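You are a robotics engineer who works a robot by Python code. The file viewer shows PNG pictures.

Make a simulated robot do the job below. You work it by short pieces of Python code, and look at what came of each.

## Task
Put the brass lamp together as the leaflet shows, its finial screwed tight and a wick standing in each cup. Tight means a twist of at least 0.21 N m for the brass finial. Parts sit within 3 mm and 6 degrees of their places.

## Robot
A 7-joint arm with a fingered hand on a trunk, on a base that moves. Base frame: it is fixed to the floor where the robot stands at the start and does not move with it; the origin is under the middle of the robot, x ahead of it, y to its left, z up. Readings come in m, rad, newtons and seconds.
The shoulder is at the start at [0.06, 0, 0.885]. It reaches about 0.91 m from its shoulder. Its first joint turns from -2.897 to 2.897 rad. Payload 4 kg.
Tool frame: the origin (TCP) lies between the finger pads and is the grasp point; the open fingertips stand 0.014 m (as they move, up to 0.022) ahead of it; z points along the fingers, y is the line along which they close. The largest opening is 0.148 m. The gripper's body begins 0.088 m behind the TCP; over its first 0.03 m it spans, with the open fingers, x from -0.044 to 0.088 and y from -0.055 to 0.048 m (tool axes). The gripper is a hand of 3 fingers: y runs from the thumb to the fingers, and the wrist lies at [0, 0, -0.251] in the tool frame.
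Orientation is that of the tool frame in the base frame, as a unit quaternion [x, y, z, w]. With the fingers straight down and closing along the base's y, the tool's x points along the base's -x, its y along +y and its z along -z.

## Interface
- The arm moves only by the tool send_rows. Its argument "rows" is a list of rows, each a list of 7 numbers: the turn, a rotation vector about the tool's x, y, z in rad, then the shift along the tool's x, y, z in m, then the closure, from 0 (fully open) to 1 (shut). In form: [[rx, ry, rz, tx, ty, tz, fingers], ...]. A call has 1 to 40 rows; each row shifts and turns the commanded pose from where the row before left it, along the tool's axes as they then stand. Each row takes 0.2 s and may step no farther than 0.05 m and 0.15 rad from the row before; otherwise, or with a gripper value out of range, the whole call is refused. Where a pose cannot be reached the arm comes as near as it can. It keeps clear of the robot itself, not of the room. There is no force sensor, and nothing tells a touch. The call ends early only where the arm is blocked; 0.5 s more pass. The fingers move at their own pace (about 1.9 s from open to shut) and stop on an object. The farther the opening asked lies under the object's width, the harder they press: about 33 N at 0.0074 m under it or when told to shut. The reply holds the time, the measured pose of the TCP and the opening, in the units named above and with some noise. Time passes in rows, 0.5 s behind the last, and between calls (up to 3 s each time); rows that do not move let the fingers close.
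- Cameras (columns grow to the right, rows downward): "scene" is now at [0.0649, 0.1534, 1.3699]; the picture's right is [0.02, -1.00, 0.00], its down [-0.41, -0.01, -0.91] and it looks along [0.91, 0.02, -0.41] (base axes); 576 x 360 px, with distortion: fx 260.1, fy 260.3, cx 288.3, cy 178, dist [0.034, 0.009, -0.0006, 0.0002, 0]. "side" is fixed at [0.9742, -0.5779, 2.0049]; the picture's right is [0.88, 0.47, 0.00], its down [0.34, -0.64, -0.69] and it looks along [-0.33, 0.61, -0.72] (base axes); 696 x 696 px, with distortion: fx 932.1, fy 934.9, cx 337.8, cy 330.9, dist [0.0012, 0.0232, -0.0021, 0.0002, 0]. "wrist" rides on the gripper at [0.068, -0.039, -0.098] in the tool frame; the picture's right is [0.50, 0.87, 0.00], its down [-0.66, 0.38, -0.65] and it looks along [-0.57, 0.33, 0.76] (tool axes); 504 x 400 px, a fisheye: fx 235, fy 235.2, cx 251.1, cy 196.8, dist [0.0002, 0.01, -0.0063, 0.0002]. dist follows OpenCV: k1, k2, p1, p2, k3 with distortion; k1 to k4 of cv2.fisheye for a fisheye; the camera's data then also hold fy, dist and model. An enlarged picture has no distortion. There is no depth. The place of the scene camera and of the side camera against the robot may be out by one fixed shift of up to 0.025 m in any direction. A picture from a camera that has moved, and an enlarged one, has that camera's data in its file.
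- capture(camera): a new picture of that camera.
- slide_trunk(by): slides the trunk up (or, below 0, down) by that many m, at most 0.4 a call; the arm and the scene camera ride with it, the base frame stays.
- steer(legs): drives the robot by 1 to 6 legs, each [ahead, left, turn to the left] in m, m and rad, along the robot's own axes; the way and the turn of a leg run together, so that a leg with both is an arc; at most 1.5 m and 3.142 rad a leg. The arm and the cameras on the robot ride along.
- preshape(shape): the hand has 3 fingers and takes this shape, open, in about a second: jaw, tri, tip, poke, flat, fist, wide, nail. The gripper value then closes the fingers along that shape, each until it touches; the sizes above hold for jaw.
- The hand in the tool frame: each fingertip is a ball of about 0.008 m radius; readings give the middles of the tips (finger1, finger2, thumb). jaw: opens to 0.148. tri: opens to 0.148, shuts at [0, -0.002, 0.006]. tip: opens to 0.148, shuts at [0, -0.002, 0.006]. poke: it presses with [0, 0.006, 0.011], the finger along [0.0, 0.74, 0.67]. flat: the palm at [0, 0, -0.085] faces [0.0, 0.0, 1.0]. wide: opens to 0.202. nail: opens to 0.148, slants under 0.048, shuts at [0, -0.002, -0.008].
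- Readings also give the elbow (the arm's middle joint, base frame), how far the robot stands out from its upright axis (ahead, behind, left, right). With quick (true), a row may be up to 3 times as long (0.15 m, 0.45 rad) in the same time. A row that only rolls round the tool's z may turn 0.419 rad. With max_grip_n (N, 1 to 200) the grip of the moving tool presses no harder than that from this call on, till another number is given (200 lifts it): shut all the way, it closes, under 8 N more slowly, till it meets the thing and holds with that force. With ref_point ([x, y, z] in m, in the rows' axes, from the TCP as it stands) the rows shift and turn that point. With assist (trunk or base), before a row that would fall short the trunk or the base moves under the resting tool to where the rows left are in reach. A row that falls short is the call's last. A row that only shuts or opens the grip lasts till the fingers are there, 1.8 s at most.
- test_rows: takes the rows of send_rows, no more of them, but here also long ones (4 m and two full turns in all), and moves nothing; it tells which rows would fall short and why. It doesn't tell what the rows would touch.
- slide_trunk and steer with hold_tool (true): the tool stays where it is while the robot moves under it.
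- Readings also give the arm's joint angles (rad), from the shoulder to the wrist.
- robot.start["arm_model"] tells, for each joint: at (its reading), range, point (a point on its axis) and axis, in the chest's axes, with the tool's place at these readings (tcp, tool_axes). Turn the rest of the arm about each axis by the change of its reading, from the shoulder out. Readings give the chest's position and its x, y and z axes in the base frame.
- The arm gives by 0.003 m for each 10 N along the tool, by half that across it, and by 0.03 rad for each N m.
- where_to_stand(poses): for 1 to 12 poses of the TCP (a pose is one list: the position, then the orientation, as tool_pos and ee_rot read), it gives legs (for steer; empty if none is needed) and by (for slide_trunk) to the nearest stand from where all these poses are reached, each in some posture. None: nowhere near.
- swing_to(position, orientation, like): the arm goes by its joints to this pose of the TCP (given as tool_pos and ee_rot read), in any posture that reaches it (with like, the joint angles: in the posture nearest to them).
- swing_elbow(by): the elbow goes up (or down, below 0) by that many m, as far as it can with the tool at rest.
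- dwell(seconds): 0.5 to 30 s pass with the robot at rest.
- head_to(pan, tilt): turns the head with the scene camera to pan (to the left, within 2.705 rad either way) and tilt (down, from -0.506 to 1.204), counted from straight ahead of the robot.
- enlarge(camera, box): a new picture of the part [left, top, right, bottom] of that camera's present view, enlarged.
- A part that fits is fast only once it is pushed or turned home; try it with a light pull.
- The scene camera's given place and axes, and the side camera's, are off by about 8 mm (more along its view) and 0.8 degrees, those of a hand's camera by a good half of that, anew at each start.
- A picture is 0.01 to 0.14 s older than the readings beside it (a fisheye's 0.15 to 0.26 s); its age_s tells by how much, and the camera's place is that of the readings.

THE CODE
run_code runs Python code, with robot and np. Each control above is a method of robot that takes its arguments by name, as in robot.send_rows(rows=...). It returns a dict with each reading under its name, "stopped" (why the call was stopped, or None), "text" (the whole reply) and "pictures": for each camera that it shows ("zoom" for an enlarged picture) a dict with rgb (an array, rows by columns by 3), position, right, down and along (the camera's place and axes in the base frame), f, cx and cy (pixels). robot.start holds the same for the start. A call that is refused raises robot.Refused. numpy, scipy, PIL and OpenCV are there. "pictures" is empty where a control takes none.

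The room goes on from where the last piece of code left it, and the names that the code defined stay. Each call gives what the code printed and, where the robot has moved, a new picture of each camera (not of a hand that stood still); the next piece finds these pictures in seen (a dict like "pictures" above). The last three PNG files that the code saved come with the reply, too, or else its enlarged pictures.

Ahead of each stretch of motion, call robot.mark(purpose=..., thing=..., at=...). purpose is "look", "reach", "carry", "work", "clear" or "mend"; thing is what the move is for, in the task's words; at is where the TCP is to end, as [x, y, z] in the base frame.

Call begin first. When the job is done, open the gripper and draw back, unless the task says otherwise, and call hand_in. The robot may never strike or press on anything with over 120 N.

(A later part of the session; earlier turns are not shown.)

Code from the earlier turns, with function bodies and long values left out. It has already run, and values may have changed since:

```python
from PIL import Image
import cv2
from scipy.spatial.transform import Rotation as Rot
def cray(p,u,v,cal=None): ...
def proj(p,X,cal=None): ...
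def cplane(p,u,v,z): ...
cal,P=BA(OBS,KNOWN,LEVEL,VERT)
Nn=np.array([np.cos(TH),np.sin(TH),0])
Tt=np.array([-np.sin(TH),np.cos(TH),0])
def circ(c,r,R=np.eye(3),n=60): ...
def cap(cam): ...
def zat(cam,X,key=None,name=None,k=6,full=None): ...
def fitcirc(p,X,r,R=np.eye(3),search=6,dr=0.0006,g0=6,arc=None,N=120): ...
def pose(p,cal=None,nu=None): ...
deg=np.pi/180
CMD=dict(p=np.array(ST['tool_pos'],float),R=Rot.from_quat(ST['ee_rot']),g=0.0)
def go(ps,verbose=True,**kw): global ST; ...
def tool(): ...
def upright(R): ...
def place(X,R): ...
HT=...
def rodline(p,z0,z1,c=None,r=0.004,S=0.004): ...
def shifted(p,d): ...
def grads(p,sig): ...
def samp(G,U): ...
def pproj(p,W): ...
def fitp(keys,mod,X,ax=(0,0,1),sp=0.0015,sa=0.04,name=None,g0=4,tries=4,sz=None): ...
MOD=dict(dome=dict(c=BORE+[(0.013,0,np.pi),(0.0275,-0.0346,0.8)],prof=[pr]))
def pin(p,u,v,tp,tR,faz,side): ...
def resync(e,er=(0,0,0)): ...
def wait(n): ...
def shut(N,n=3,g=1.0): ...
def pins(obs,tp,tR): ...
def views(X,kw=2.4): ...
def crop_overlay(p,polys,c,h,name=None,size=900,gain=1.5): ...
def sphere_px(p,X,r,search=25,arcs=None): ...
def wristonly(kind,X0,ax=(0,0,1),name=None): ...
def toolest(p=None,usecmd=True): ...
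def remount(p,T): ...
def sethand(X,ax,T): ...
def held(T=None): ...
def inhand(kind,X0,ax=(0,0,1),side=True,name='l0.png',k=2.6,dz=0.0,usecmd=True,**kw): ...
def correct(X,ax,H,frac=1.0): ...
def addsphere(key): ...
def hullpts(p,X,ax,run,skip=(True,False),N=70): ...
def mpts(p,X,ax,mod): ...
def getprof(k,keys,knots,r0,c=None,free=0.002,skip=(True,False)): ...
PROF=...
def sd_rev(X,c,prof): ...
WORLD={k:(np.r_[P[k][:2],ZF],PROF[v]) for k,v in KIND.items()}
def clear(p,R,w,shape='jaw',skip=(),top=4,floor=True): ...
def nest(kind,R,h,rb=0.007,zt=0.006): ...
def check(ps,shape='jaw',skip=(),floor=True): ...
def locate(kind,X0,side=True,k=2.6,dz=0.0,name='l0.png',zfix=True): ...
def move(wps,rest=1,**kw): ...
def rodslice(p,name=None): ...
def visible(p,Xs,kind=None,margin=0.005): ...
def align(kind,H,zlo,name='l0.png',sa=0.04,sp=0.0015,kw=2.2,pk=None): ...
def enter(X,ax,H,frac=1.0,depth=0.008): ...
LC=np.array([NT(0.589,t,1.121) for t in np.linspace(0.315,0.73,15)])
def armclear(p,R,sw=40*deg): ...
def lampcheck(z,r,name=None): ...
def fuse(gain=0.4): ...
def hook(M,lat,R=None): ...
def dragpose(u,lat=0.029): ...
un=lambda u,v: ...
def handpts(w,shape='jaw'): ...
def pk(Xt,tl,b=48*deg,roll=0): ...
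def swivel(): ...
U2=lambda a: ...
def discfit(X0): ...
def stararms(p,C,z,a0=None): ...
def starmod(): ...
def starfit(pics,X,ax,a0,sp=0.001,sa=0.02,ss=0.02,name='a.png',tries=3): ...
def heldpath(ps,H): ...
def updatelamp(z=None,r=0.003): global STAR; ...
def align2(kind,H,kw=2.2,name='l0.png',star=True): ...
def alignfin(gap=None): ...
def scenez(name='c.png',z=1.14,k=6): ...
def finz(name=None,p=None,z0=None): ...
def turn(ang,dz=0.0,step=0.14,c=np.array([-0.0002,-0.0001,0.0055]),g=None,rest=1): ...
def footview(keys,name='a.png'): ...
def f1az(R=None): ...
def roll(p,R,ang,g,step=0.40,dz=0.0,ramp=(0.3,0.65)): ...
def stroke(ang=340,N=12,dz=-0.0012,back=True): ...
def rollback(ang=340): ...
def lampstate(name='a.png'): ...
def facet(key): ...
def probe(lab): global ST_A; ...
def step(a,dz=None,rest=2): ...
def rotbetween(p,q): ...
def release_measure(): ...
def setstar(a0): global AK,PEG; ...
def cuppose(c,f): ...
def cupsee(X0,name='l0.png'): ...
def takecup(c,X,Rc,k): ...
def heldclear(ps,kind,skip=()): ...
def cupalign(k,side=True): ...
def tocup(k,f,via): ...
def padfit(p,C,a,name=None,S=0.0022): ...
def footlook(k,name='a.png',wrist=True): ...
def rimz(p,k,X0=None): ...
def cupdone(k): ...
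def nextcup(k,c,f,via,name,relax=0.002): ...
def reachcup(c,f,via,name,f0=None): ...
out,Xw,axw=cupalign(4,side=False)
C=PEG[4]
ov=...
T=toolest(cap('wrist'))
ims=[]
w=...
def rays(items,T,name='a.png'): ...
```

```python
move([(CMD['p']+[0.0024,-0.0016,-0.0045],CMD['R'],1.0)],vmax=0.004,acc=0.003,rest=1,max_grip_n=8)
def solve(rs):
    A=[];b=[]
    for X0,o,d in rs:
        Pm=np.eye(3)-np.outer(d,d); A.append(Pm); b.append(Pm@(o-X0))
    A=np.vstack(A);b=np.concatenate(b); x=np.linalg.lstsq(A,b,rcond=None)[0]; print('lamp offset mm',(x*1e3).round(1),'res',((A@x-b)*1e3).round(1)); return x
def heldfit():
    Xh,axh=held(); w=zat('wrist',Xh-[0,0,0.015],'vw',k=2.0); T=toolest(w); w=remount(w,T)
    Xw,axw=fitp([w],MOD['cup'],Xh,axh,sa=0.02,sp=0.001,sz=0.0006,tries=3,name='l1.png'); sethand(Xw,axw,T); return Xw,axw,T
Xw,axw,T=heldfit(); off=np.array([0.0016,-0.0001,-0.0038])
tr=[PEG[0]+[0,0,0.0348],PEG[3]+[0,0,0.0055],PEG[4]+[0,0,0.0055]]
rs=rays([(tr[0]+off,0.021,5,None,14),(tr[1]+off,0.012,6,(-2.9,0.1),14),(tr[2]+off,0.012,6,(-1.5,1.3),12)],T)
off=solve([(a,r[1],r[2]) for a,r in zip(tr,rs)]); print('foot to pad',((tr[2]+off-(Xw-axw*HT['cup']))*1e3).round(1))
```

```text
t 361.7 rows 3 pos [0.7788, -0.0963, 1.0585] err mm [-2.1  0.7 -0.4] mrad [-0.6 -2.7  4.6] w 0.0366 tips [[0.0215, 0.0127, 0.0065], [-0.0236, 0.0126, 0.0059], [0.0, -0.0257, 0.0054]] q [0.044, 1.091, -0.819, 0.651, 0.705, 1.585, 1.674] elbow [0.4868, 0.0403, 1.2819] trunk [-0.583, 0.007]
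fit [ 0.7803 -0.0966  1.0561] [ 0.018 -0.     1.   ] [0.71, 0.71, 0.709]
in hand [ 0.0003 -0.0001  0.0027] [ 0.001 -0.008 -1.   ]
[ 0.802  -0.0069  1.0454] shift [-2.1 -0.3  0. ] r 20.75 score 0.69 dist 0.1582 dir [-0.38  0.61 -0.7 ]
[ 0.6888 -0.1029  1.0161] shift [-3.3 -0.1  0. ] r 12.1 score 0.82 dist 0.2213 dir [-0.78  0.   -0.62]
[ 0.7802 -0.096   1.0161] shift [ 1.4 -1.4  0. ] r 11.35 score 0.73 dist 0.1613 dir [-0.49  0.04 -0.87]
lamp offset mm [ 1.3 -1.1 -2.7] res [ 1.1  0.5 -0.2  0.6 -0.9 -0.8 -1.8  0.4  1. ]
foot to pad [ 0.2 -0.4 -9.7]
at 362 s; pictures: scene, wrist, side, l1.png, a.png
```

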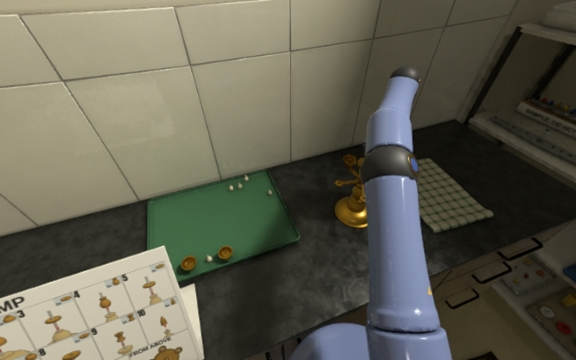

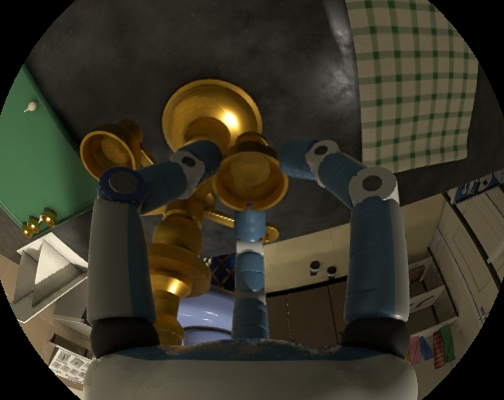

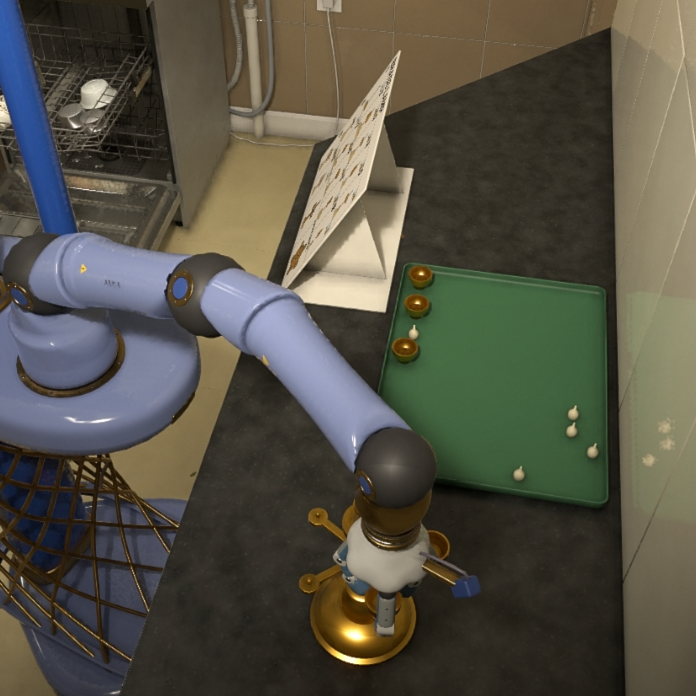

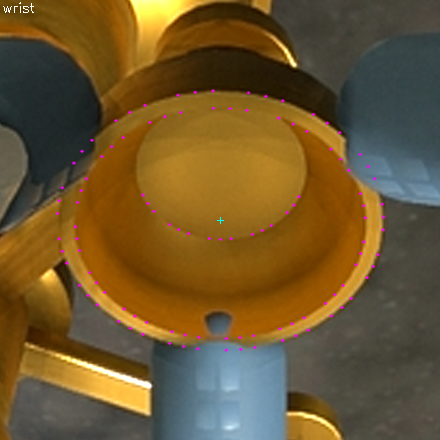

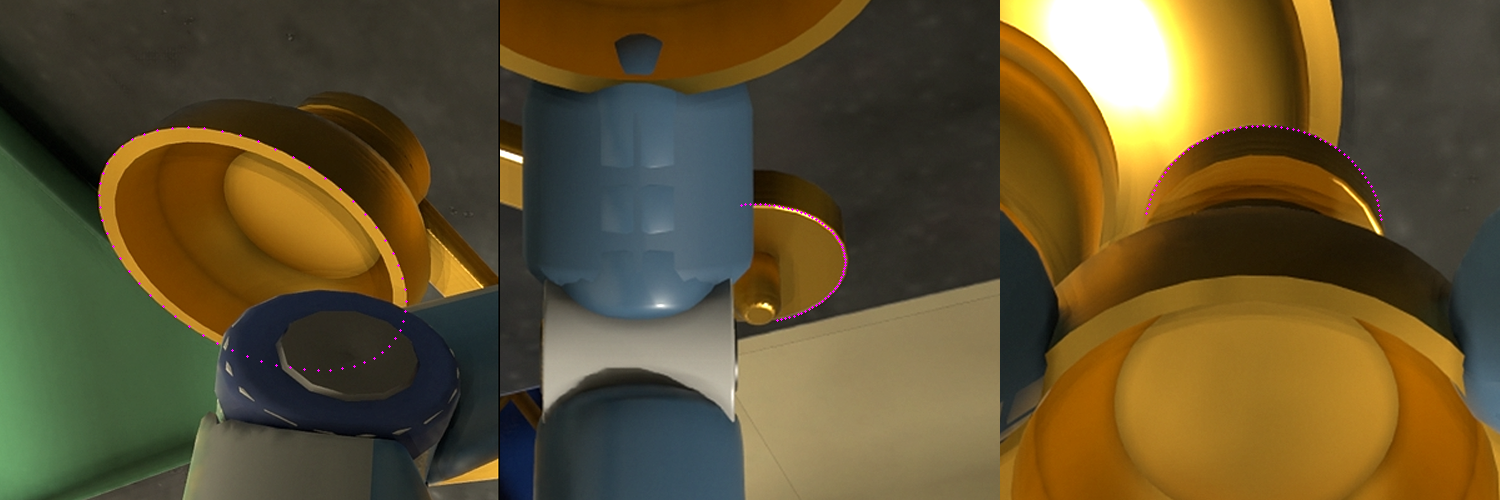

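```python
Xw,axw,T=heldfit(); off=np.array([-0.0005,-0.0005,-0.003])
tr=[PEG[0]+[0,0,0.0348],PEG[3]+[0,0,0.0055],PEG[4]+[0,0,0.0055],PEG[4]]
def rays(items,T,name='a.png',dr=0.0):
    out=[];ims=[]
    for X0,r,k,arc,srch in items:
        w=remount(zat('wrist',X0,'vw',k=k),T); c,rr,s,E=fitcirc(w,X0,r,search=srch,dr=dr,arc=arc); o,d=cray(w,*c); d=d/np.linalg.norm(d); out.append((X0,o,d,rr/r))
        im=crop_overlay(w,[],proj(w,X0),200,size=440,gain=1.3); kk=440/400; c0=proj(w,X0)
        for e in E[::2]: cv2.circle(im,tuple(int(round(a)) for a in (e-c0)*kk+220),1,(255,0,255),-1)
        ims.append(im); print(X0.round(4),'shift',((cplane(w,*c,X0[2])-X0)*1e3).round(1),'r',round(rr*1e3,2),'score',round(s,2),'dist',round(np.linalg.norm(X0-o),4),'dir',d.round(2))
    Image.fromarray(np.hstack(ims)).save(name); return out
rs=rays([(tr[0]+off,0.0209,5,None,10),(tr[1]+off,0.0119,6,(-2.9,0.1),10),(tr[2]+off,0.0119,6,(-1.3,1.0),7),(tr[3]+off,0.0119,6,(-1.1,1.0),7)],T)
off=solve([(a,r[1],r[2]) for a,r in zip(tr,rs)]); print('foot to pad',((tr[2]+off-(Xw-axw*HT['cup']))*1e3).round(1))
```

```text
fit [ 0.7803 -0.0966  1.0561] [0.018 0.001 1.   ] [0.699, 0.699, 0.699]
in hand [ 0.0003 -0.0001  0.0027] [ 0.    -0.008 -1.   ]
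[ 0.7999 -0.0073  1.0462] shift [ 0.7 -0.6  0. ] r 20.9 score 0.65 dist 0.1582 dir [-0.38  0.61 -0.7 ]
[ 0.6867 -0.1033  1.0169] shift [-0.  -0.2  0. ] r 11.9 score 0.85 dist 0.2224 dir [-0.78  0.   -0.62]
[ 0.7781 -0.0964  1.0169] shift [ 0.4 -0.7  0. ] r 11.9 score 0.75 dist 0.1616 dir [-0.51  0.04 -0.86]
[ 0.7781 -0.0964  1.0114] shift [ 0.7 -0.7  0. ] r 11.9 score 0.8 dist 0.1664 dir [-0.49  0.04 -0.87]
lamp offset mm [ 0.1 -1.1 -2.8] res [-0.1  0.1  0.1  0.1 -0.3 -0.2  0.1  0.1 -0.  -0.1  0.1  0.1]
foot to pad [-1.  -0.3 -9.7]
at 362 s; pictures: l1.png, a.png
```

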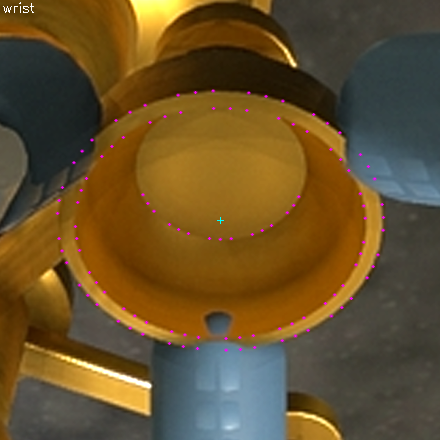

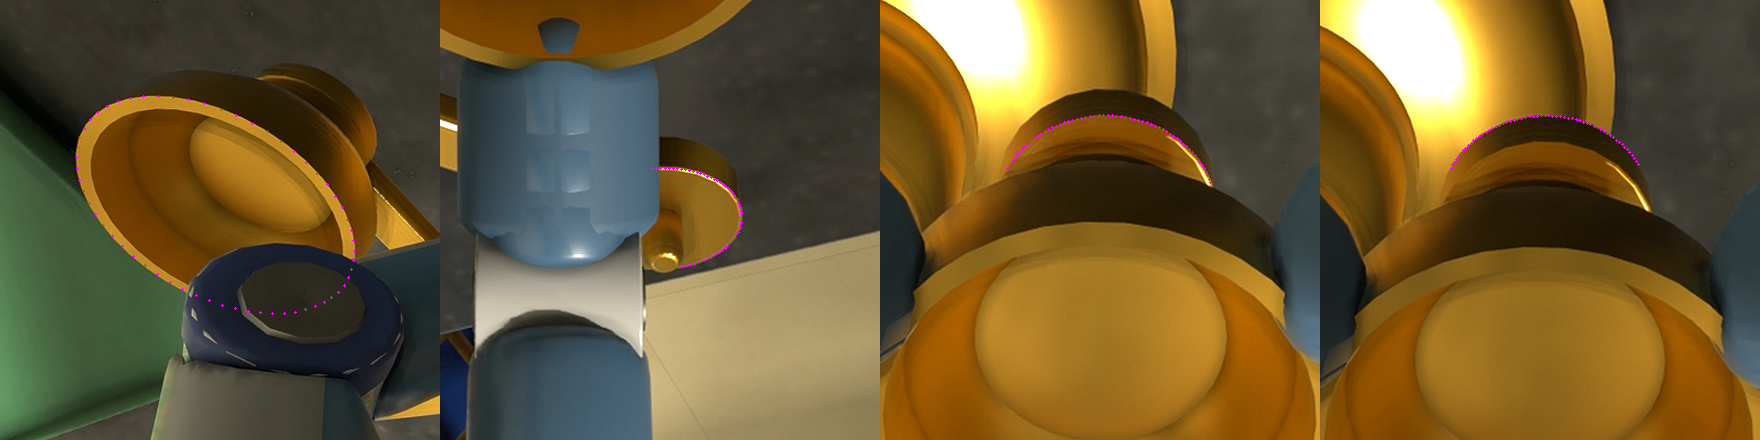

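```python
robot.mark(purpose="work", thing="cup onto its peg (step 11)", at=[0.779,-0.097,1.049])
p0=CMD['p'].copy()
go([(p0+[-0.0006,-0.0003,-0.001],CMD['R'],1.0),(p0+[-0.0007,-0.0003,-0.003],CMD['R'],1.0),(p0+[-0.0007,-0.0003,-0.0055],CMD['R'],1.0),(p0+[-0.0007,-0.0003,-0.0055],CMD['R'],1.0)])
Xw,axw,T=heldfit()
rs=rays([(tr[0]+off,0.0209,5,None,10),(tr[1]+off,0.0119,6,(-2.9,0.1),10),(tr[2]+off,0.0119,6,(-0.8,0.6),7),(tr[3]+off,0.0119,6,(-1.0,0.9),7)],T)
off=solve([(a,r[1],r[2]) for a,r in zip(tr,rs)]); print('foot to pad',((tr[2]+off-(Xw-axw*HT['cup']))*1e3).round(1))
```

```text
t 362.8 rows 4 pos [0.78, -0.0969, 1.0545] err mm [-0.2  0.4  1.1] mrad [-0.6 -2.7  4.6] w 0.0358 tips [[0.021, 0.0121, 0.0049], [-0.0222, 0.0121, 0.0053], [-0.0006, -0.023, 0.0054]] q [0.04, 1.093, -0.817, 0.663, 0.705, 1.574, 1.67] elbow [0.4846, 0.0364, 1.284] trunk [-0.583, 0.007]
fit [ 0.7802 -0.0968  1.0513] [ 0.029 -0.006  1.   ] [0.67, 0.67, 0.667]
in hand [0.0002 0.0002 0.0027] [ 0.014 -0.009 -1.   ]
[ 0.8005 -0.0079  1.0464] shift [-1.2  2.   0. ] r 20.9 score 0.67 dist 0.1543 dir [-0.39  0.63 -0.67]
[ 0.6873 -0.1038  1.0171] shift [-2.4  1.4  0. ] r 11.9 score 0.85 dist 0.2189 dir [-0.8   0.01 -0.61]
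[ 0.7788 -0.097   1.0171] shift [-1.1 -0.3  0. ] r 11.9 score 0.32 dist 0.157 dir [-0.53  0.04 -0.85]
[ 0.7788 -0.097   1.0116] shift [-1.   0.8  0. ] r 11.9 score 0.82 dist 0.1618 dir [-0.51  0.05 -0.86]
lamp offset mm [-0.1 -0.5 -1.2] res [ 0.   0.  -0.   0.1 -0.8 -0.1 -0.   0.9  0.1 -0.1 -0.2  0. ]
foot to pad [-0.7  0.2 -3.3]
at 363 s; pictures: scene, wrist, side, l1.png, a.png
```

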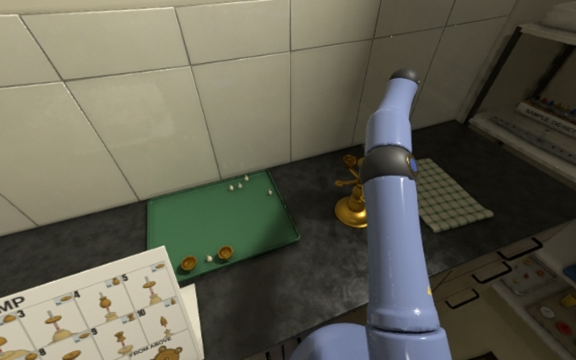

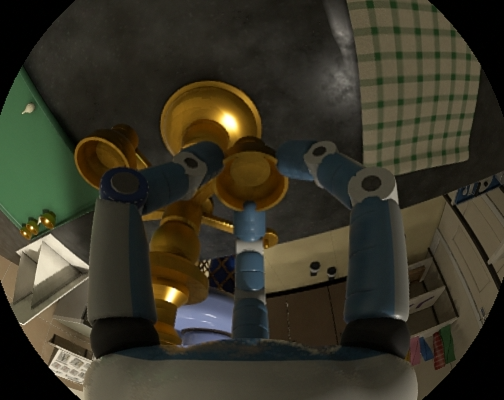

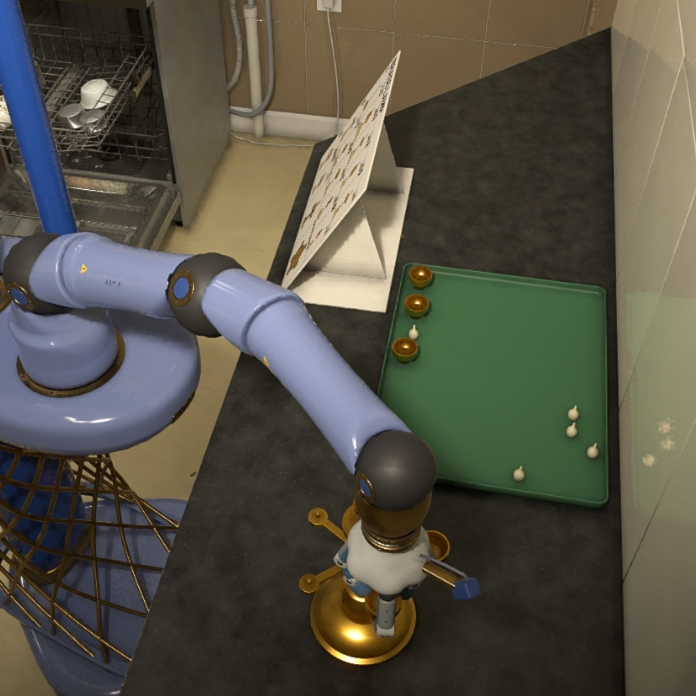

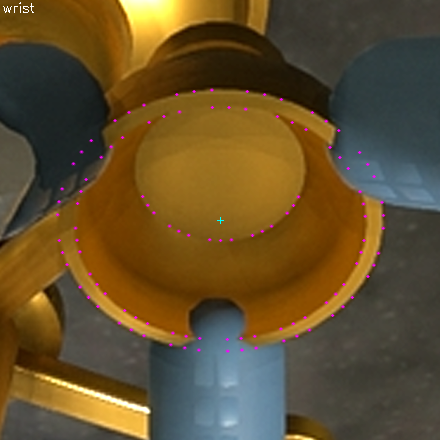

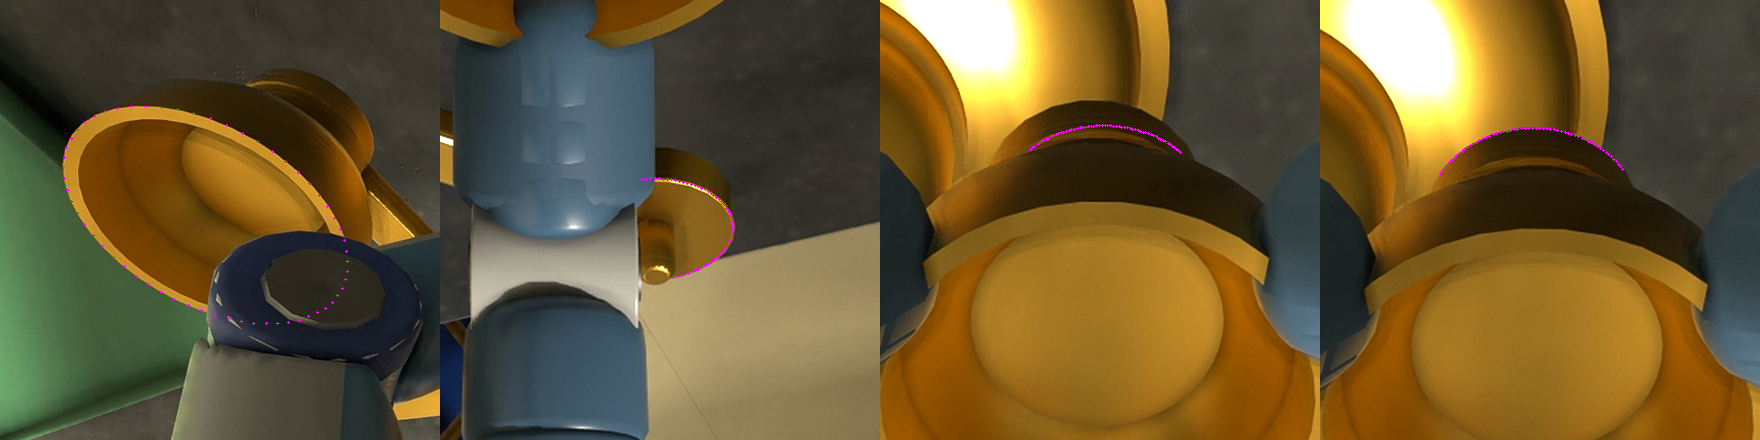

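```python
p0=CMD['p'].copy()
go([(p0+[-0.0002,0,-0.002],CMD['R'],1.0),(p0+[-0.0002,0,-0.004],CMD['R'],1.0),(p0+[-0.0002,0,-0.004],CMD['R'],1.0)])
Xw,axw,T=heldfit()
tr2=[tr[0],tr[1],tr[3]]
rs=rays([(tr[0]+off,0.0209,5,None,10),(tr[1]+off,0.0119,6,(-2.9,0.1),10),(tr[3]+off,0.0119,6,(-0.9,0.8),7)],T)
off=solve([(a,r[1],r[2]) for a,r in zip(tr2,rs)]); e=(tr[2]+off-(Xw-axw*HT['cup'])); print('foot to pad',(e*1e3).round(1))
if abs(e[2])<0.0012 and np.linalg.norm(e[:2])<0.0015:
    X,Rc=nextcup(4,'C',12,[(0.765,-0.15,1.09),(0.69,-0.185,1.095),(0.60,-0.10,1.095),(0.585,0.05,1.09),(0.585,0.27,1.03)],"cup (step 11)",relax=0.0005)
    s=zat('side',PEG[4]+[0,0,0.03],'vs',k=6); rimz(s,4); rimz(zat('side',PEG[0]+[0,0,0.03],'vs',k=6),0); footlook(4,'b.png',wrist=False)
```

```text
t 363.9 rows 3 pos [0.7793, -0.0969, 1.0498] err mm [-0.7  0.4  0.4] mrad [-0.6 -2.7  4.6] w 0.0355 tips [[0.021, 0.0121, 0.0049], [-0.0222, 0.0121, 0.0053], [-0.0006, -0.023, 0.0054]] q [0.035, 1.093, -0.817, 0.679, 0.703, 1.56, 1.667] elbow [0.4874, 0.0386, 1.2811] trunk [-0.583, 0.007]
fit [ 0.7795 -0.0972  1.0476] [ 0.016 -0.009  1.   ] [0.673, 0.672, 0.672]
in hand [-0.      0.0003  0.0025] [ 0.005  0.001 -1.   ]
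[ 0.8003 -0.0073  1.048 ] shift [-0.  -1.1  0. ] r 20.9 score 0.66 dist 0.1512 dir [-0.4   0.64 -0.66]
[ 0.6871 -0.1033  1.0187] shift [0.3 0.1 0. ] r 11.9 score 0.87 dist 0.2154 dir [-0.8   0.01 -0.6 ]
[ 0.7786 -0.0964  1.0132] shift [ 0.3 -0.3  0. ] r 11.9 score 0.82 dist 0.157 dir [-0.52  0.05 -0.85]
lamp offset mm [-0.6 -0.6 -2.1] res [ 0.1  0.1  0.1  0.1 -0.2 -0.2 -0.2  0.2  0.1]
foot to pad [-1.   0.4 -0.6]
t 365.5 rows 2 pos [0.7803, -0.0953, 1.0497] err mm [ 0.3  2.  -0.2] mrad [-0.6 -2.7  4.6] w 0.0523 tips [[0.0293, 0.0167, 0.0064], [-0.0291, 0.0176, 0.0058], [0.0005, -0.0337, 0.0055]] q [0.035, 1.094, -0.817, 0.677, 0.703, 1.56, 1.667] elbow [0.489, 0.0386, 1.2816] trunk [-0.583, 0.007]
rows 27 reach 0.6537 [('L_cup4', (4.1, 'f2.0', 0)), ('cupC', (15.4, 'f2.0', 25)), ('L_dish', (17.4, 'f2.1', 0)), ('L_fin', (20.5, 'palm', 0)), ('L_cup0', (25.6, 'th.1', 0))]
arm 90
every row is in reach
fingertips at the last pose, as now bent (base frame): [[0.617, 0.411, 0.888], [0.574, 0.372, 0.888], [0.561, 0.429, 0.889]]
t 371.2 rows 27 pos [0.5833, 0.4029, 0.9184] err mm [-0.7 -0.4 -0.1] mrad [ 1.2  2.6 -1. ] w 0.0525 tips [[0.0293, 0.0167, 0.0064], [-0.0291, 0.0176, 0.0058], [0.0005, -0.0337, 0.0055]] q [-1.03, 0.834, -0.524, 1.564, 0.503, 0.881, 1.161] elbow [0.3323, 0.2981, 1.3519] trunk [-0.583, 0.007]
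resync [-0.3 -1.8 -0.2] [ 1.1  2.1 -0.6]
fit [0.5848 0.4046 0.8915] [ 0.    -0.007  1.   ] [0.855, 0.85, 0.849]
seen - map [ 0.7  1.3 -1.2]
cup 4 rim: side offset mm -0.33 height mm -1.8 score 0.76
cup 0 rim: side offset mm 0.29 height mm -0.13 score 0.89
at 371 s; pictures: scene, wrist, side, a.png, l0.png, b.png
```

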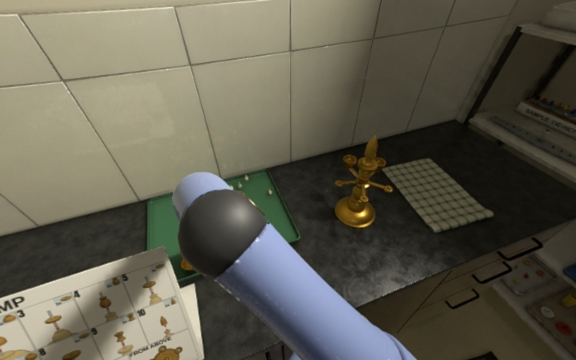

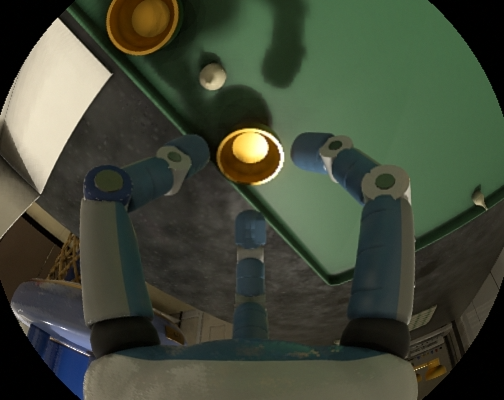

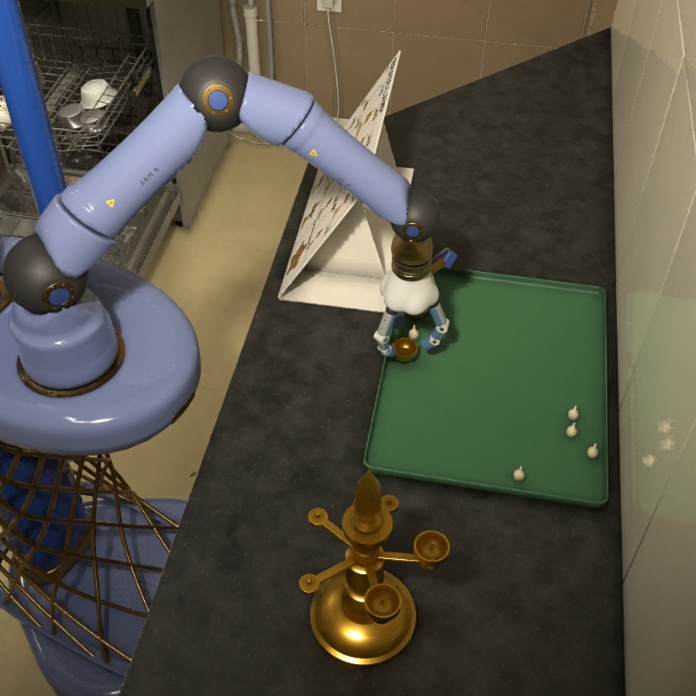

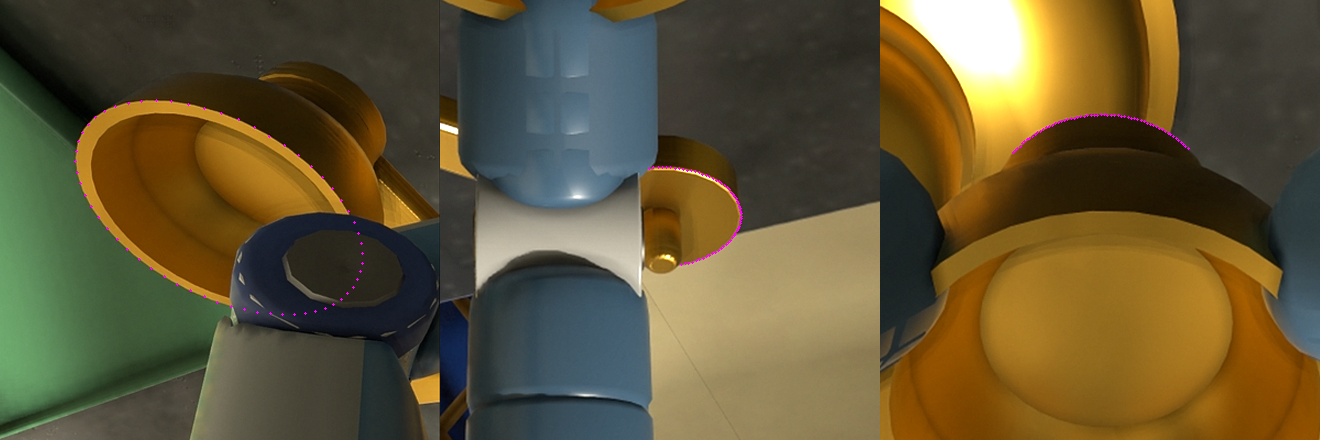

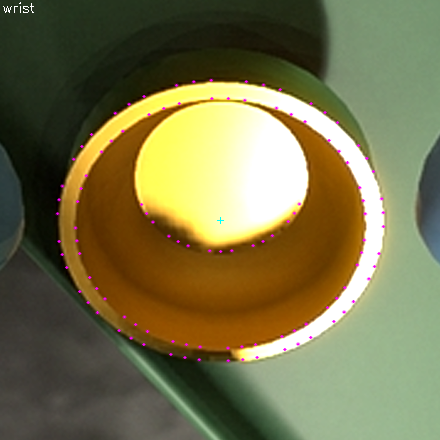

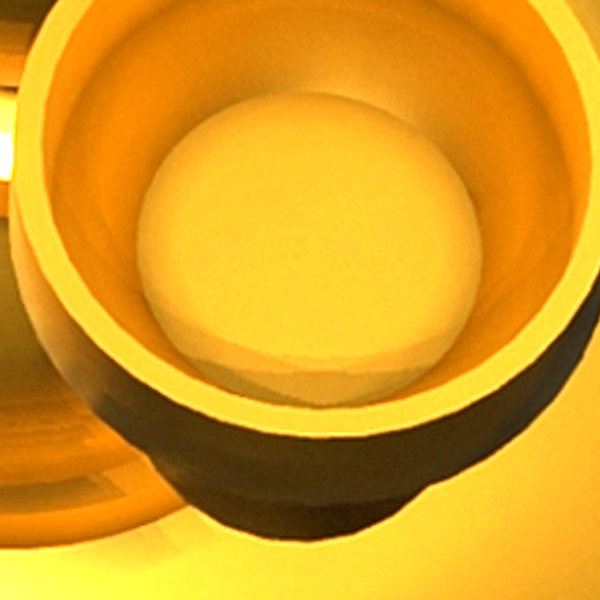

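```python
r=takecup('C',X+[0,0,0.0008],Rc,3)
if r:
    ps,ok=tocup(3,118,[(0.585,0.27,1.06),(0.585,0.06,1.09),(0.61,-0.08,1.092)]); print(ok)
    if ok:
        go(ps,max_grip_n=9); fuse(); Xw,axw,T=heldfit()
        w=remount(cap('wrist'),T)
        for k in range(5): print(k,proj(w,PEG[k]+[0,0,0.0055]).round())
```

```text
t 372.5 rows 5 pos [0.5822, 0.4057, 0.8943] err mm [-2.6  1.1 -0.9] mrad [ 1.2  2.6 -1. ] w 0.0525 tips [[0.0293, 0.0167, 0.0064], [-0.0291, 0.0176, 0.0058], [0.0005, -0.0337, 0.0055]] q [-1.019, 0.88, -0.501, 1.557, 0.52, 0.843, 1.157] elbow [0.3409, 0.3017, 1.336] trunk [-0.583, 0.007]
t 374.0 rows 2 pos [0.5822, 0.406, 0.8943] err mm [-2.6  1.4 -0.9] mrad [ 1.2  2.6 -1. ] w 0.037 tips [[0.0231, 0.0116, 0.0067], [-0.0223, 0.0123, 0.0059], [-0.0002, -0.0263, 0.0061]] q [-1.019, 0.88, -0.501, 1.555, 0.52, 0.843, 1.159] elbow [0.3407, 0.3057, 1.3375] trunk [-0.583, 0.007]
t 374.5 rows 1 pos [0.5822, 0.4061, 0.8943] err mm [-2.6  1.5 -0.9] mrad [ 1.2  2.6 -1. ] w 0.0374 tips [[0.022, 0.0133, 0.0065], [-0.0228, 0.0139, 0.0063], [0.0, -0.0253, 0.0051]] q [-1.019, 0.88, -0.501, 1.555, 0.52, 0.843, 1.157] elbow [0.3407, 0.3057, 1.3375] trunk [-0.583, 0.007]
t 375.6 rows 5 pos [0.5843, 0.4059, 0.9094] err mm [-0.5  1.3 -1.8] mrad [ 1.9  0.7 -1. ] w 0.0374 tips [[0.0217, 0.0117, 0.0054], [-0.0228, 0.0117, 0.0061], [0.0, -0.0253, 0.0051]] q [-1.025, 0.852, -0.513, 1.552, 0.504, 0.873, 1.168] elbow [0.3392, 0.3032, 1.3488] trunk [-0.583, 0.007]
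fit [0.585  0.4054 0.9086] [ 0.007 -0.048  0.999] [0.791, 0.791, 0.791, 0.788]
in hand [0.0003 0.0003 0.0019] [-0.027  0.04  -0.999]
rows 26 reach 0.5568 [('L_fin', (20.5, 'palm', 24)), ('L_pad3', (21.5, 'th.0', 24)), ('L_dish', (29.6, 'f1.1', 23)), ('L_arm3_4', (29.9, 'f1.0', 24)), ('w5', (34.7, 'th.1', 0))]
held part clears 4.0 ('L_pad3', 24)
arm 88
every row is in reach
fingertips at the last pose, as now bent (base frame): [[0.676, -0.08, 1.057], [0.714, -0.103, 1.057], [0.675, -0.123, 1.056]]
True
t 380.9 rows 26 pos [0.6889, -0.1027, 1.0613] err mm [ 1.7  0.5 -1.7] mrad [1.5 0.4 1.1] w 0.0372 tips [[0.0223, 0.0125, 0.0059], [-0.0233, 0.012, 0.0059], [0.0, -0.0253, 0.0051]] q [0.038, 0.644, -0.496, 1.377, 0.356, 1.173, -1.592] elbow [0.4061, 0.0486, 1.3968] trunk [-0.583, 0.007]
resync [ 2.   0.4 -0.7] [2.2 1.4 1.6]
fit [ 0.689  -0.1021  1.0597] [-0.041 -0.007  0.999] [0.754, 0.754, 0.754]
in hand [0.0002 0.0006 0.0027] [ 0.006  0.013 -1.   ]
0 [344. 237.]
1 [410. 180.]
2 [375. 100.]
3 [248. 145.]
4 [260. 230.]
at 381 s; pictures: scene, wrist, side, l0.png, l1.png
```

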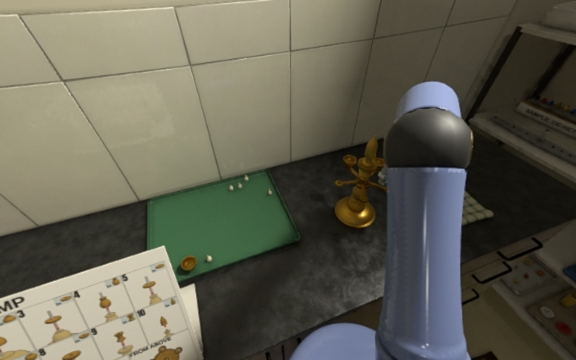

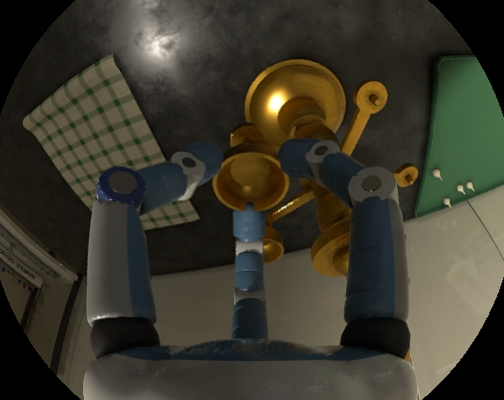

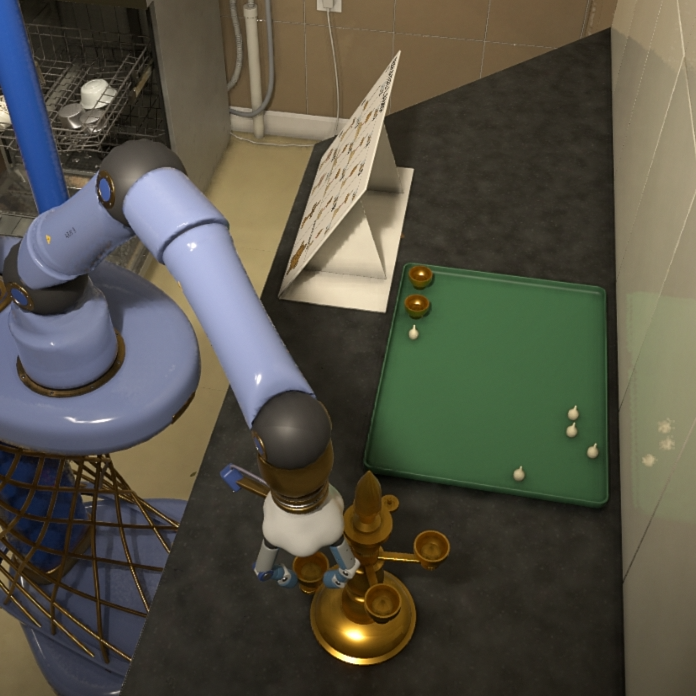

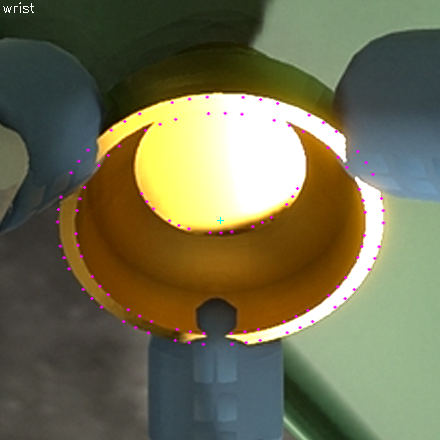

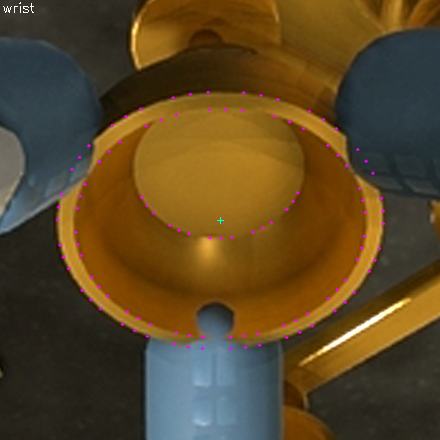

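```python
def lampoff(k,others,T,off0=(0,0,-0.002),name='a.png',S=(0.0025,0.0025,0.0025),kind='cup'):
    "3-D offset of the star as the wrist camera sees it, from pad k (both edges) and other pads or seated cups"
    items=[]
    for j in [k]+list(others):
        cupon='L_cup%d'%j in WORLD; C=PEG[j]+[0,0,0.0348 if cupon else 0.0055]; w=remount(zat('wrist',C+off0,'vw%d'%j,k=5 if cupon else 6),T); o,_=pose(w); a0=np.arctan2(*(o-C)[1::-1])
        L=[(np.linspace(-np.pi,np.pi,60),0,0.0209),(np.linspace(-np.pi,np.pi,60),0,0.0187)] if cupon else [(np.linspace(-2.7,2.7,70)+AK[j]*deg,-0.0001,0.0119),(np.linspace(-1.2,1.2,34)+a0,-0.0055,0.0119)]
        W=C+np.vstack([np.c_[r*np.cos(an),r*np.sin(an),dz+0*an] for an,dz,r in L]); Tn=np.vstack([np.c_[-np.sin(an),np.cos(an),0*an] for an,dz,r in L])
        v=visible(w,W+off0,kind,margin=0.0)
        if v.sum()>=8: items.append((w,W[v],Tn[v],C))
    def sc(D,sig):
        tot=0
        for w,W,Tn,C in items:
            E=pproj(w,W+D[:,None]); t=pproj(w,W+D[:,None]+1e-4*Tn)-E; t/=np.linalg.norm(t,axis=-1,keepdims=True); G=samp(grads(w,sig),E); g=np.linalg.norm(G[...,:3]*t[...,1:]-G[...,3:]*t[...,:1],axis=-1); tot=tot+(g/(g+6)).mean(1)
        return tot/len(items)
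    def grid(c,S,n): return np.stack(np.meshgrid(*[c[i]+np.linspace(-S[i],S[i],n) for i in range(3)]),-1).reshape(-1,3)
    D=grid(off0,S,17); d=D[sc(D,2.0).argmax()]; D=grid(d,[0.0006]*3,13); v=sc(D,1.0); d=D[v.argmax()]
    Image.fromarray(np.hstack([crop_overlay(w,[(x,(255,0,255)) for x in (W+d)[::4]],proj(w,C+d),180,size=440,gain=1.1) for w,W,Tn,C in items])).save(name)
    print('lamp offset',(d*1e3).round(1),'score',round(v.max(),2),[len(i[1]) for i in items]); return d
off=lampoff(3,[2,1,4],T,S=(0.004,0.004,0.004)); print('foot to pad',((PEG[3]+[0,0,0.0055]+off-(Xw-axw*HT['cup']))*1e3).round(1))
```

```text
lamp offset [-0.5 -0.5 -3.4] score 0.63 [79, 104, 104, 45]
foot to pad [ -3.5  -1.4 -13.9]
at 381 s; pictures: a.png
```

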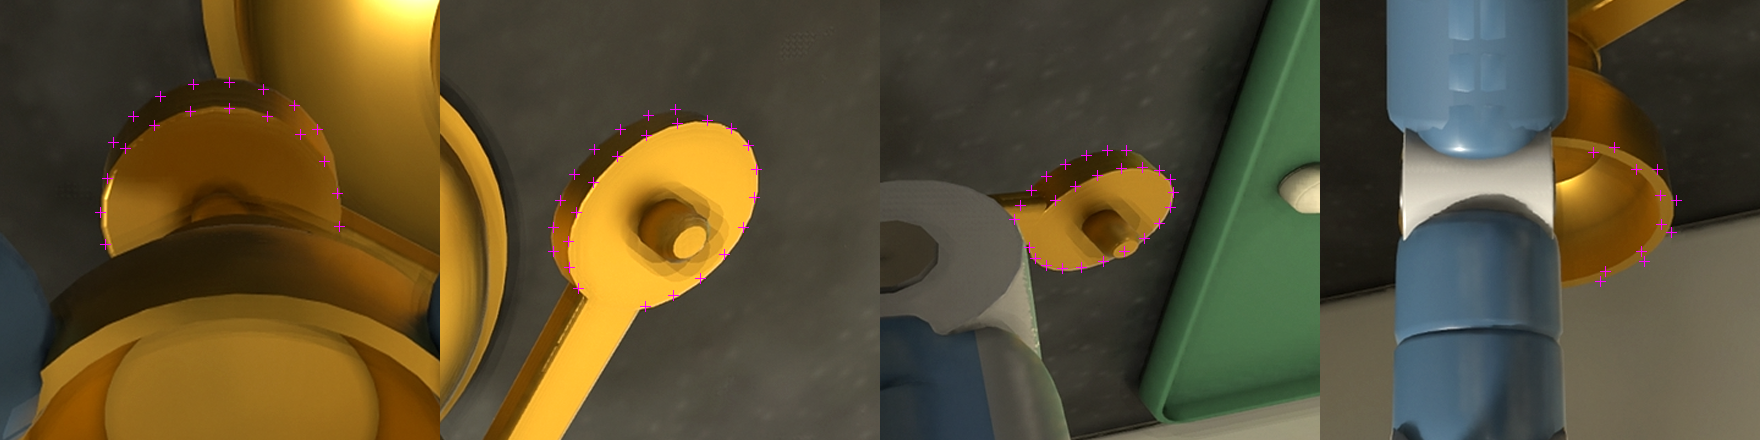

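```python
def lineup(k,off,T,h,gain=0.85,rest=1,**kw):
    p1,R1=place(PEG[k]+off+[0,0,0.0055+h+HT['cup']],T[1]); d=p1-T[0]; d[:2]*=gain; dR=R1*T[1].inv()
    if dR.magnitude()<0.012: 
        dR=Rot.identity(); X,ax=held(T); d=PEG[k]+off+[0,0,0.0055+h]-(X-ax*HT['cup']); d[:2]*=gain
    move([(CMD['p']+d,dR*CMD['R'],1.0)],vmax=0.004,acc=0.003,rest=rest,**kw)
def gap(k,others,off0,S=(0.003,0.003,0.003)):
    Xw,axw,T=heldfit(); off=lampoff(k,others,T,off0=off0,S=S); e=PEG[k]+[0,0,0.0055]+off-(Xw-axw*HT['cup']); print('foot to pad',(e*1e3).round(1),'axis',axw[:2].round(3)); return e,off,T
lineup(3,off,T,0.0098,max_grip_n=8); e,off,T=gap(3,[2,1],off)
```

```text
t 381.8 rows 3 pos [0.6873, -0.1039, 1.0577] err mm [ 1.2  0.1 -0.9] mrad [ 0.3 -1.6  3.5] w 0.0375 tips [[0.0236, 0.0134, 0.0053], [-0.0233, 0.012, 0.0059], [0.0, -0.0253, 0.0051]] q [0.038, 0.674, -0.499, 1.34, 0.339, 1.215, -1.576] elbow [0.412, 0.0507, 1.391] trunk [-0.583, 0.007]
fit [ 0.6864 -0.103   1.0562] [ 0.01  -0.004  1.   ] [0.755, 0.755, 0.754]
in hand [0.0007 0.0002 0.0019] [-0.006  0.016 -1.   ]
lamp offset [-1.   0.3 -1.6] score 0.66 [69, 104, 98]
foot to pad [ 0.1  0.5 -8.6] axis [ 0.01  -0.004]
at 382 s; pictures: scene, wrist, side, l1.png, a.png
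```

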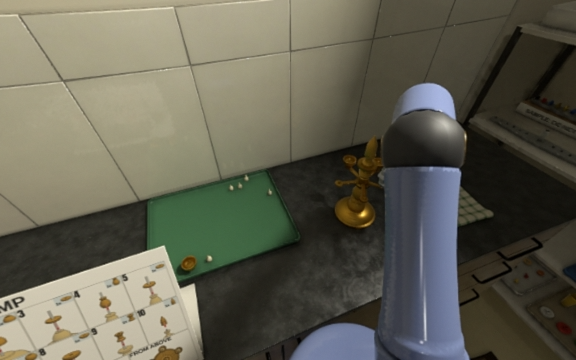

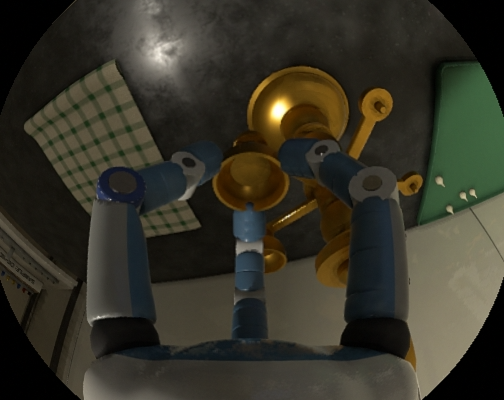

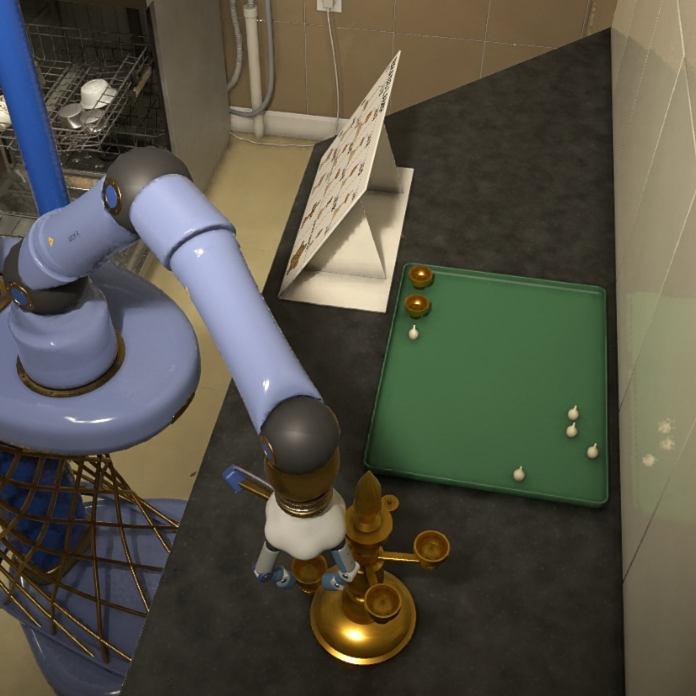

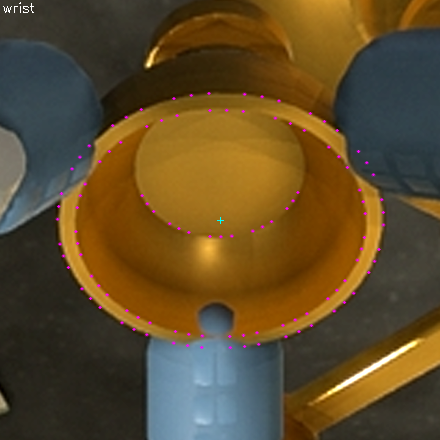

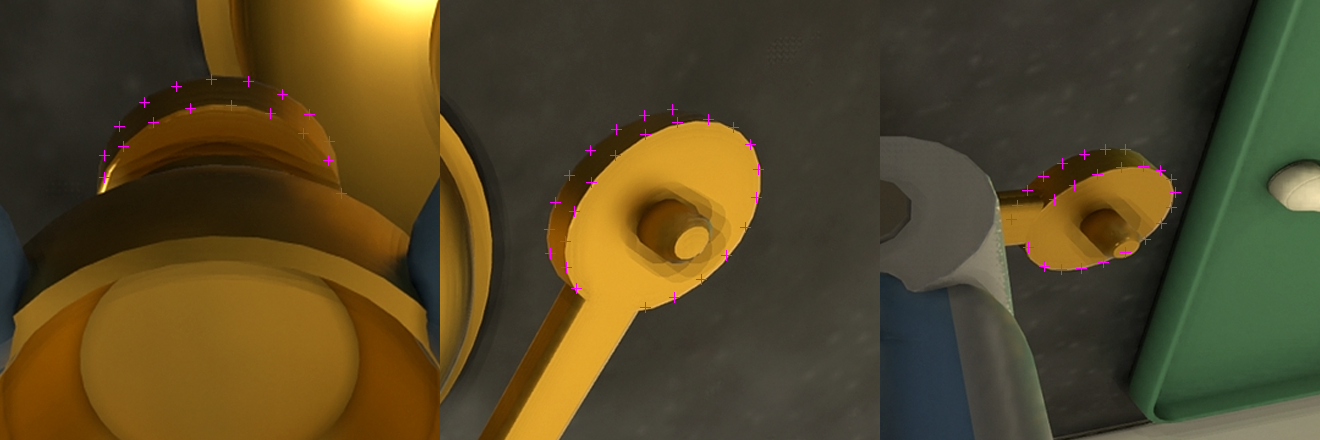

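```python
def seat(k,e,extra=0.0003):
    robot.mark(purpose="work", thing="cup onto its peg (step 11)", at=[float(a) for a in CMD['p']+e])
    p0=CMD['p'].copy(); d=np.r_[e[:2]*0.7,0]; z=e[2]-extra
    go([(p0+d+[0,0,z*u],CMD['R'],1.0) for u in (0.15,0.45,0.78,1,1)])
seat(3,e); e,off,T=gap(3,[2,1],off,S=(0.002,0.002,0.002))
print(LC[[0,-1]],LC.shape,[(c,round(P['cup'+c]@Nn,4),round(P['cup'+c]@Tt,4)) for c in 'AB'],Nn,Tt)
for c in 'BA':
    for f in (-20,-10,0,10,20,30):
        G,R=cuppose(c,f); print(c,f,clear(G,R,0.052,top=5),[armclear(G,R,s*deg) for s in (0,15,25,40)])
```

```text
t 382.8 rows 5 pos [0.6862, -0.1015, 1.05] err mm [-0.   2.2  0.3] mrad [ 0.3 -1.6  3.5] w 0.0363 tips [[0.0197, 0.0105, 0.0036], [-0.0195, 0.0109, 0.0039], [0.0, -0.0226, 0.0044]] q [0.037, 0.679, -0.494, 1.356, 0.342, 1.192, -1.578] elbow [0.4178, 0.0496, 1.3909] trunk [-0.583, 0.007]
fit [ 0.6861 -0.1019  1.0474] [0.01  0.004 1.   ] [0.618, 0.618, 0.618]
in hand [ 0.0008 -0.0003  0.0023] [-0.001  0.022 -1.   ]
lamp offset [-0.3  0.5 -1.9] score 0.58 [31, 104, 104]
foot to pad [ 1.  -0.2 -0.1] axis [0.01  0.004]
[[0.472  0.4726 1.121 ]
 [0.3513 0.8697 1.121 ]] (15, 3) [('A', np.float64(0.6785), np.float64(0.3966)), ('B', np.float64(0.6815), np.float64(0.3223))] [0.9568 0.2907 0.    ] [-0.2907  0.9568  0.    ]
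B -20 [('cupA', 2.9, 'th.1'), ('leaflet', 3.8, 'f2.2'), ('cupB', 5.0, 'th.0'), ('rim', 5.4, 'f2.0'), ('floor', 16.7, 'f1.0')] [32, 27, 23, 17]
B -10 [('cupA', 2.0, 'th.0'), ('cupB', 5.0, 'f1.0'), ('rim', 6.3, 'f2.0'), ('leaflet', 7.4, 'palm'), ('floor', 16.7, 'f1.0')] [32, 27, 23, 17]
B 0 [('leaflet', 1.4, 'palm'), ('cupA', 3.2, 'th.1'), ('cupB', 5.0, 'f2.0'), ('rim', 8.2, 'f2.0'), ('floor', 16.7, 'f1.0')] [32, 27, 23, 17]
B 10 [('leaflet', -3.3, 'palm'), ('cupB', 5.0, 'f1.0'), ('cupA', 6.8, 'th.1'), ('rim', 11.2, 'f2.0'), ('floor', 16.7, 'f1.0')] [32, 27, 23, 17]
B 20 [('leaflet', -6.5, 'palm'), ('cupB', 5.0, 'f2.0'), ('rim', 12.6, 'th.0'), ('cupA', 12.7, 'th.1'), ('floor', 16.7, 'f1.0')] [32, 27, 23, 17]
B 30 [('leaflet', -8.0, 'palm'), ('cupB', 5.0, 'f2.0'), ('rim', 9.2, 'th.0'), ('w5', 11.1, 'f2.0'), ('floor', 16.7, 'f1.0')] [32, 27, 23, 17]
A -20 [('leaflet', -10.5, 'f2.1'), ('cupA', 5.0, 'th.0'), ('rim', 5.0, 'f2.0'), ('floor', 16.7, 'f1.0'), ('cupB', 27.9, 'f1.1')] [20, 17, 15, 9]
A -10 [('leaflet', -7.6, 'f2.1'), ('cupA', 5.0, 'f1.0'), ('rim', 5.3, 'f2.0'), ('floor', 16.7, 'f1.0'), ('cupB', 34.2, 'f2.0')] [20, 17, 15, 9]
A 0 [('leaflet', -1.7, 'palm'), ('cupA', 5.0, 'f1.0'), ('rim', 6.6, 'f2.0'), ('floor', 16.7, 'f1.0'), ('cupB', 26.7, 'f2.1')] [20, 17, 15, 9]
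A 10 [('leaflet', -6.3, 'palm'), ('cupA', 5.0, 'f1.0'), ('rim', 7.9, 'th.0'), ('floor', 16.7, 'f1.0'), ('cupB', 18.9, 'f2.1')] [20, 17, 15, 9]
A 20 [('leaflet', -8.0, 'palm'), ('cupA', 5.0, 'f2.0'), ('rim', 9.6, 'th.0'), ('cupB', 11.7, 'f2.1'), ('floor', 16.7, 'f1.0')] [20, 17, 15, 9]
A 30 [('leaflet', -8.0, 'palm'), ('cupA', 5.0, 'f2.0'), ('cupB', 6.1, 'f2.1'), ('rim', 7.4, 'th.0'), ('floor', 16.7, 'f1.0')] [20, 17, 15, 9]
at 383 s; pictures: scene, wrist, side, l1.png, a.png
```

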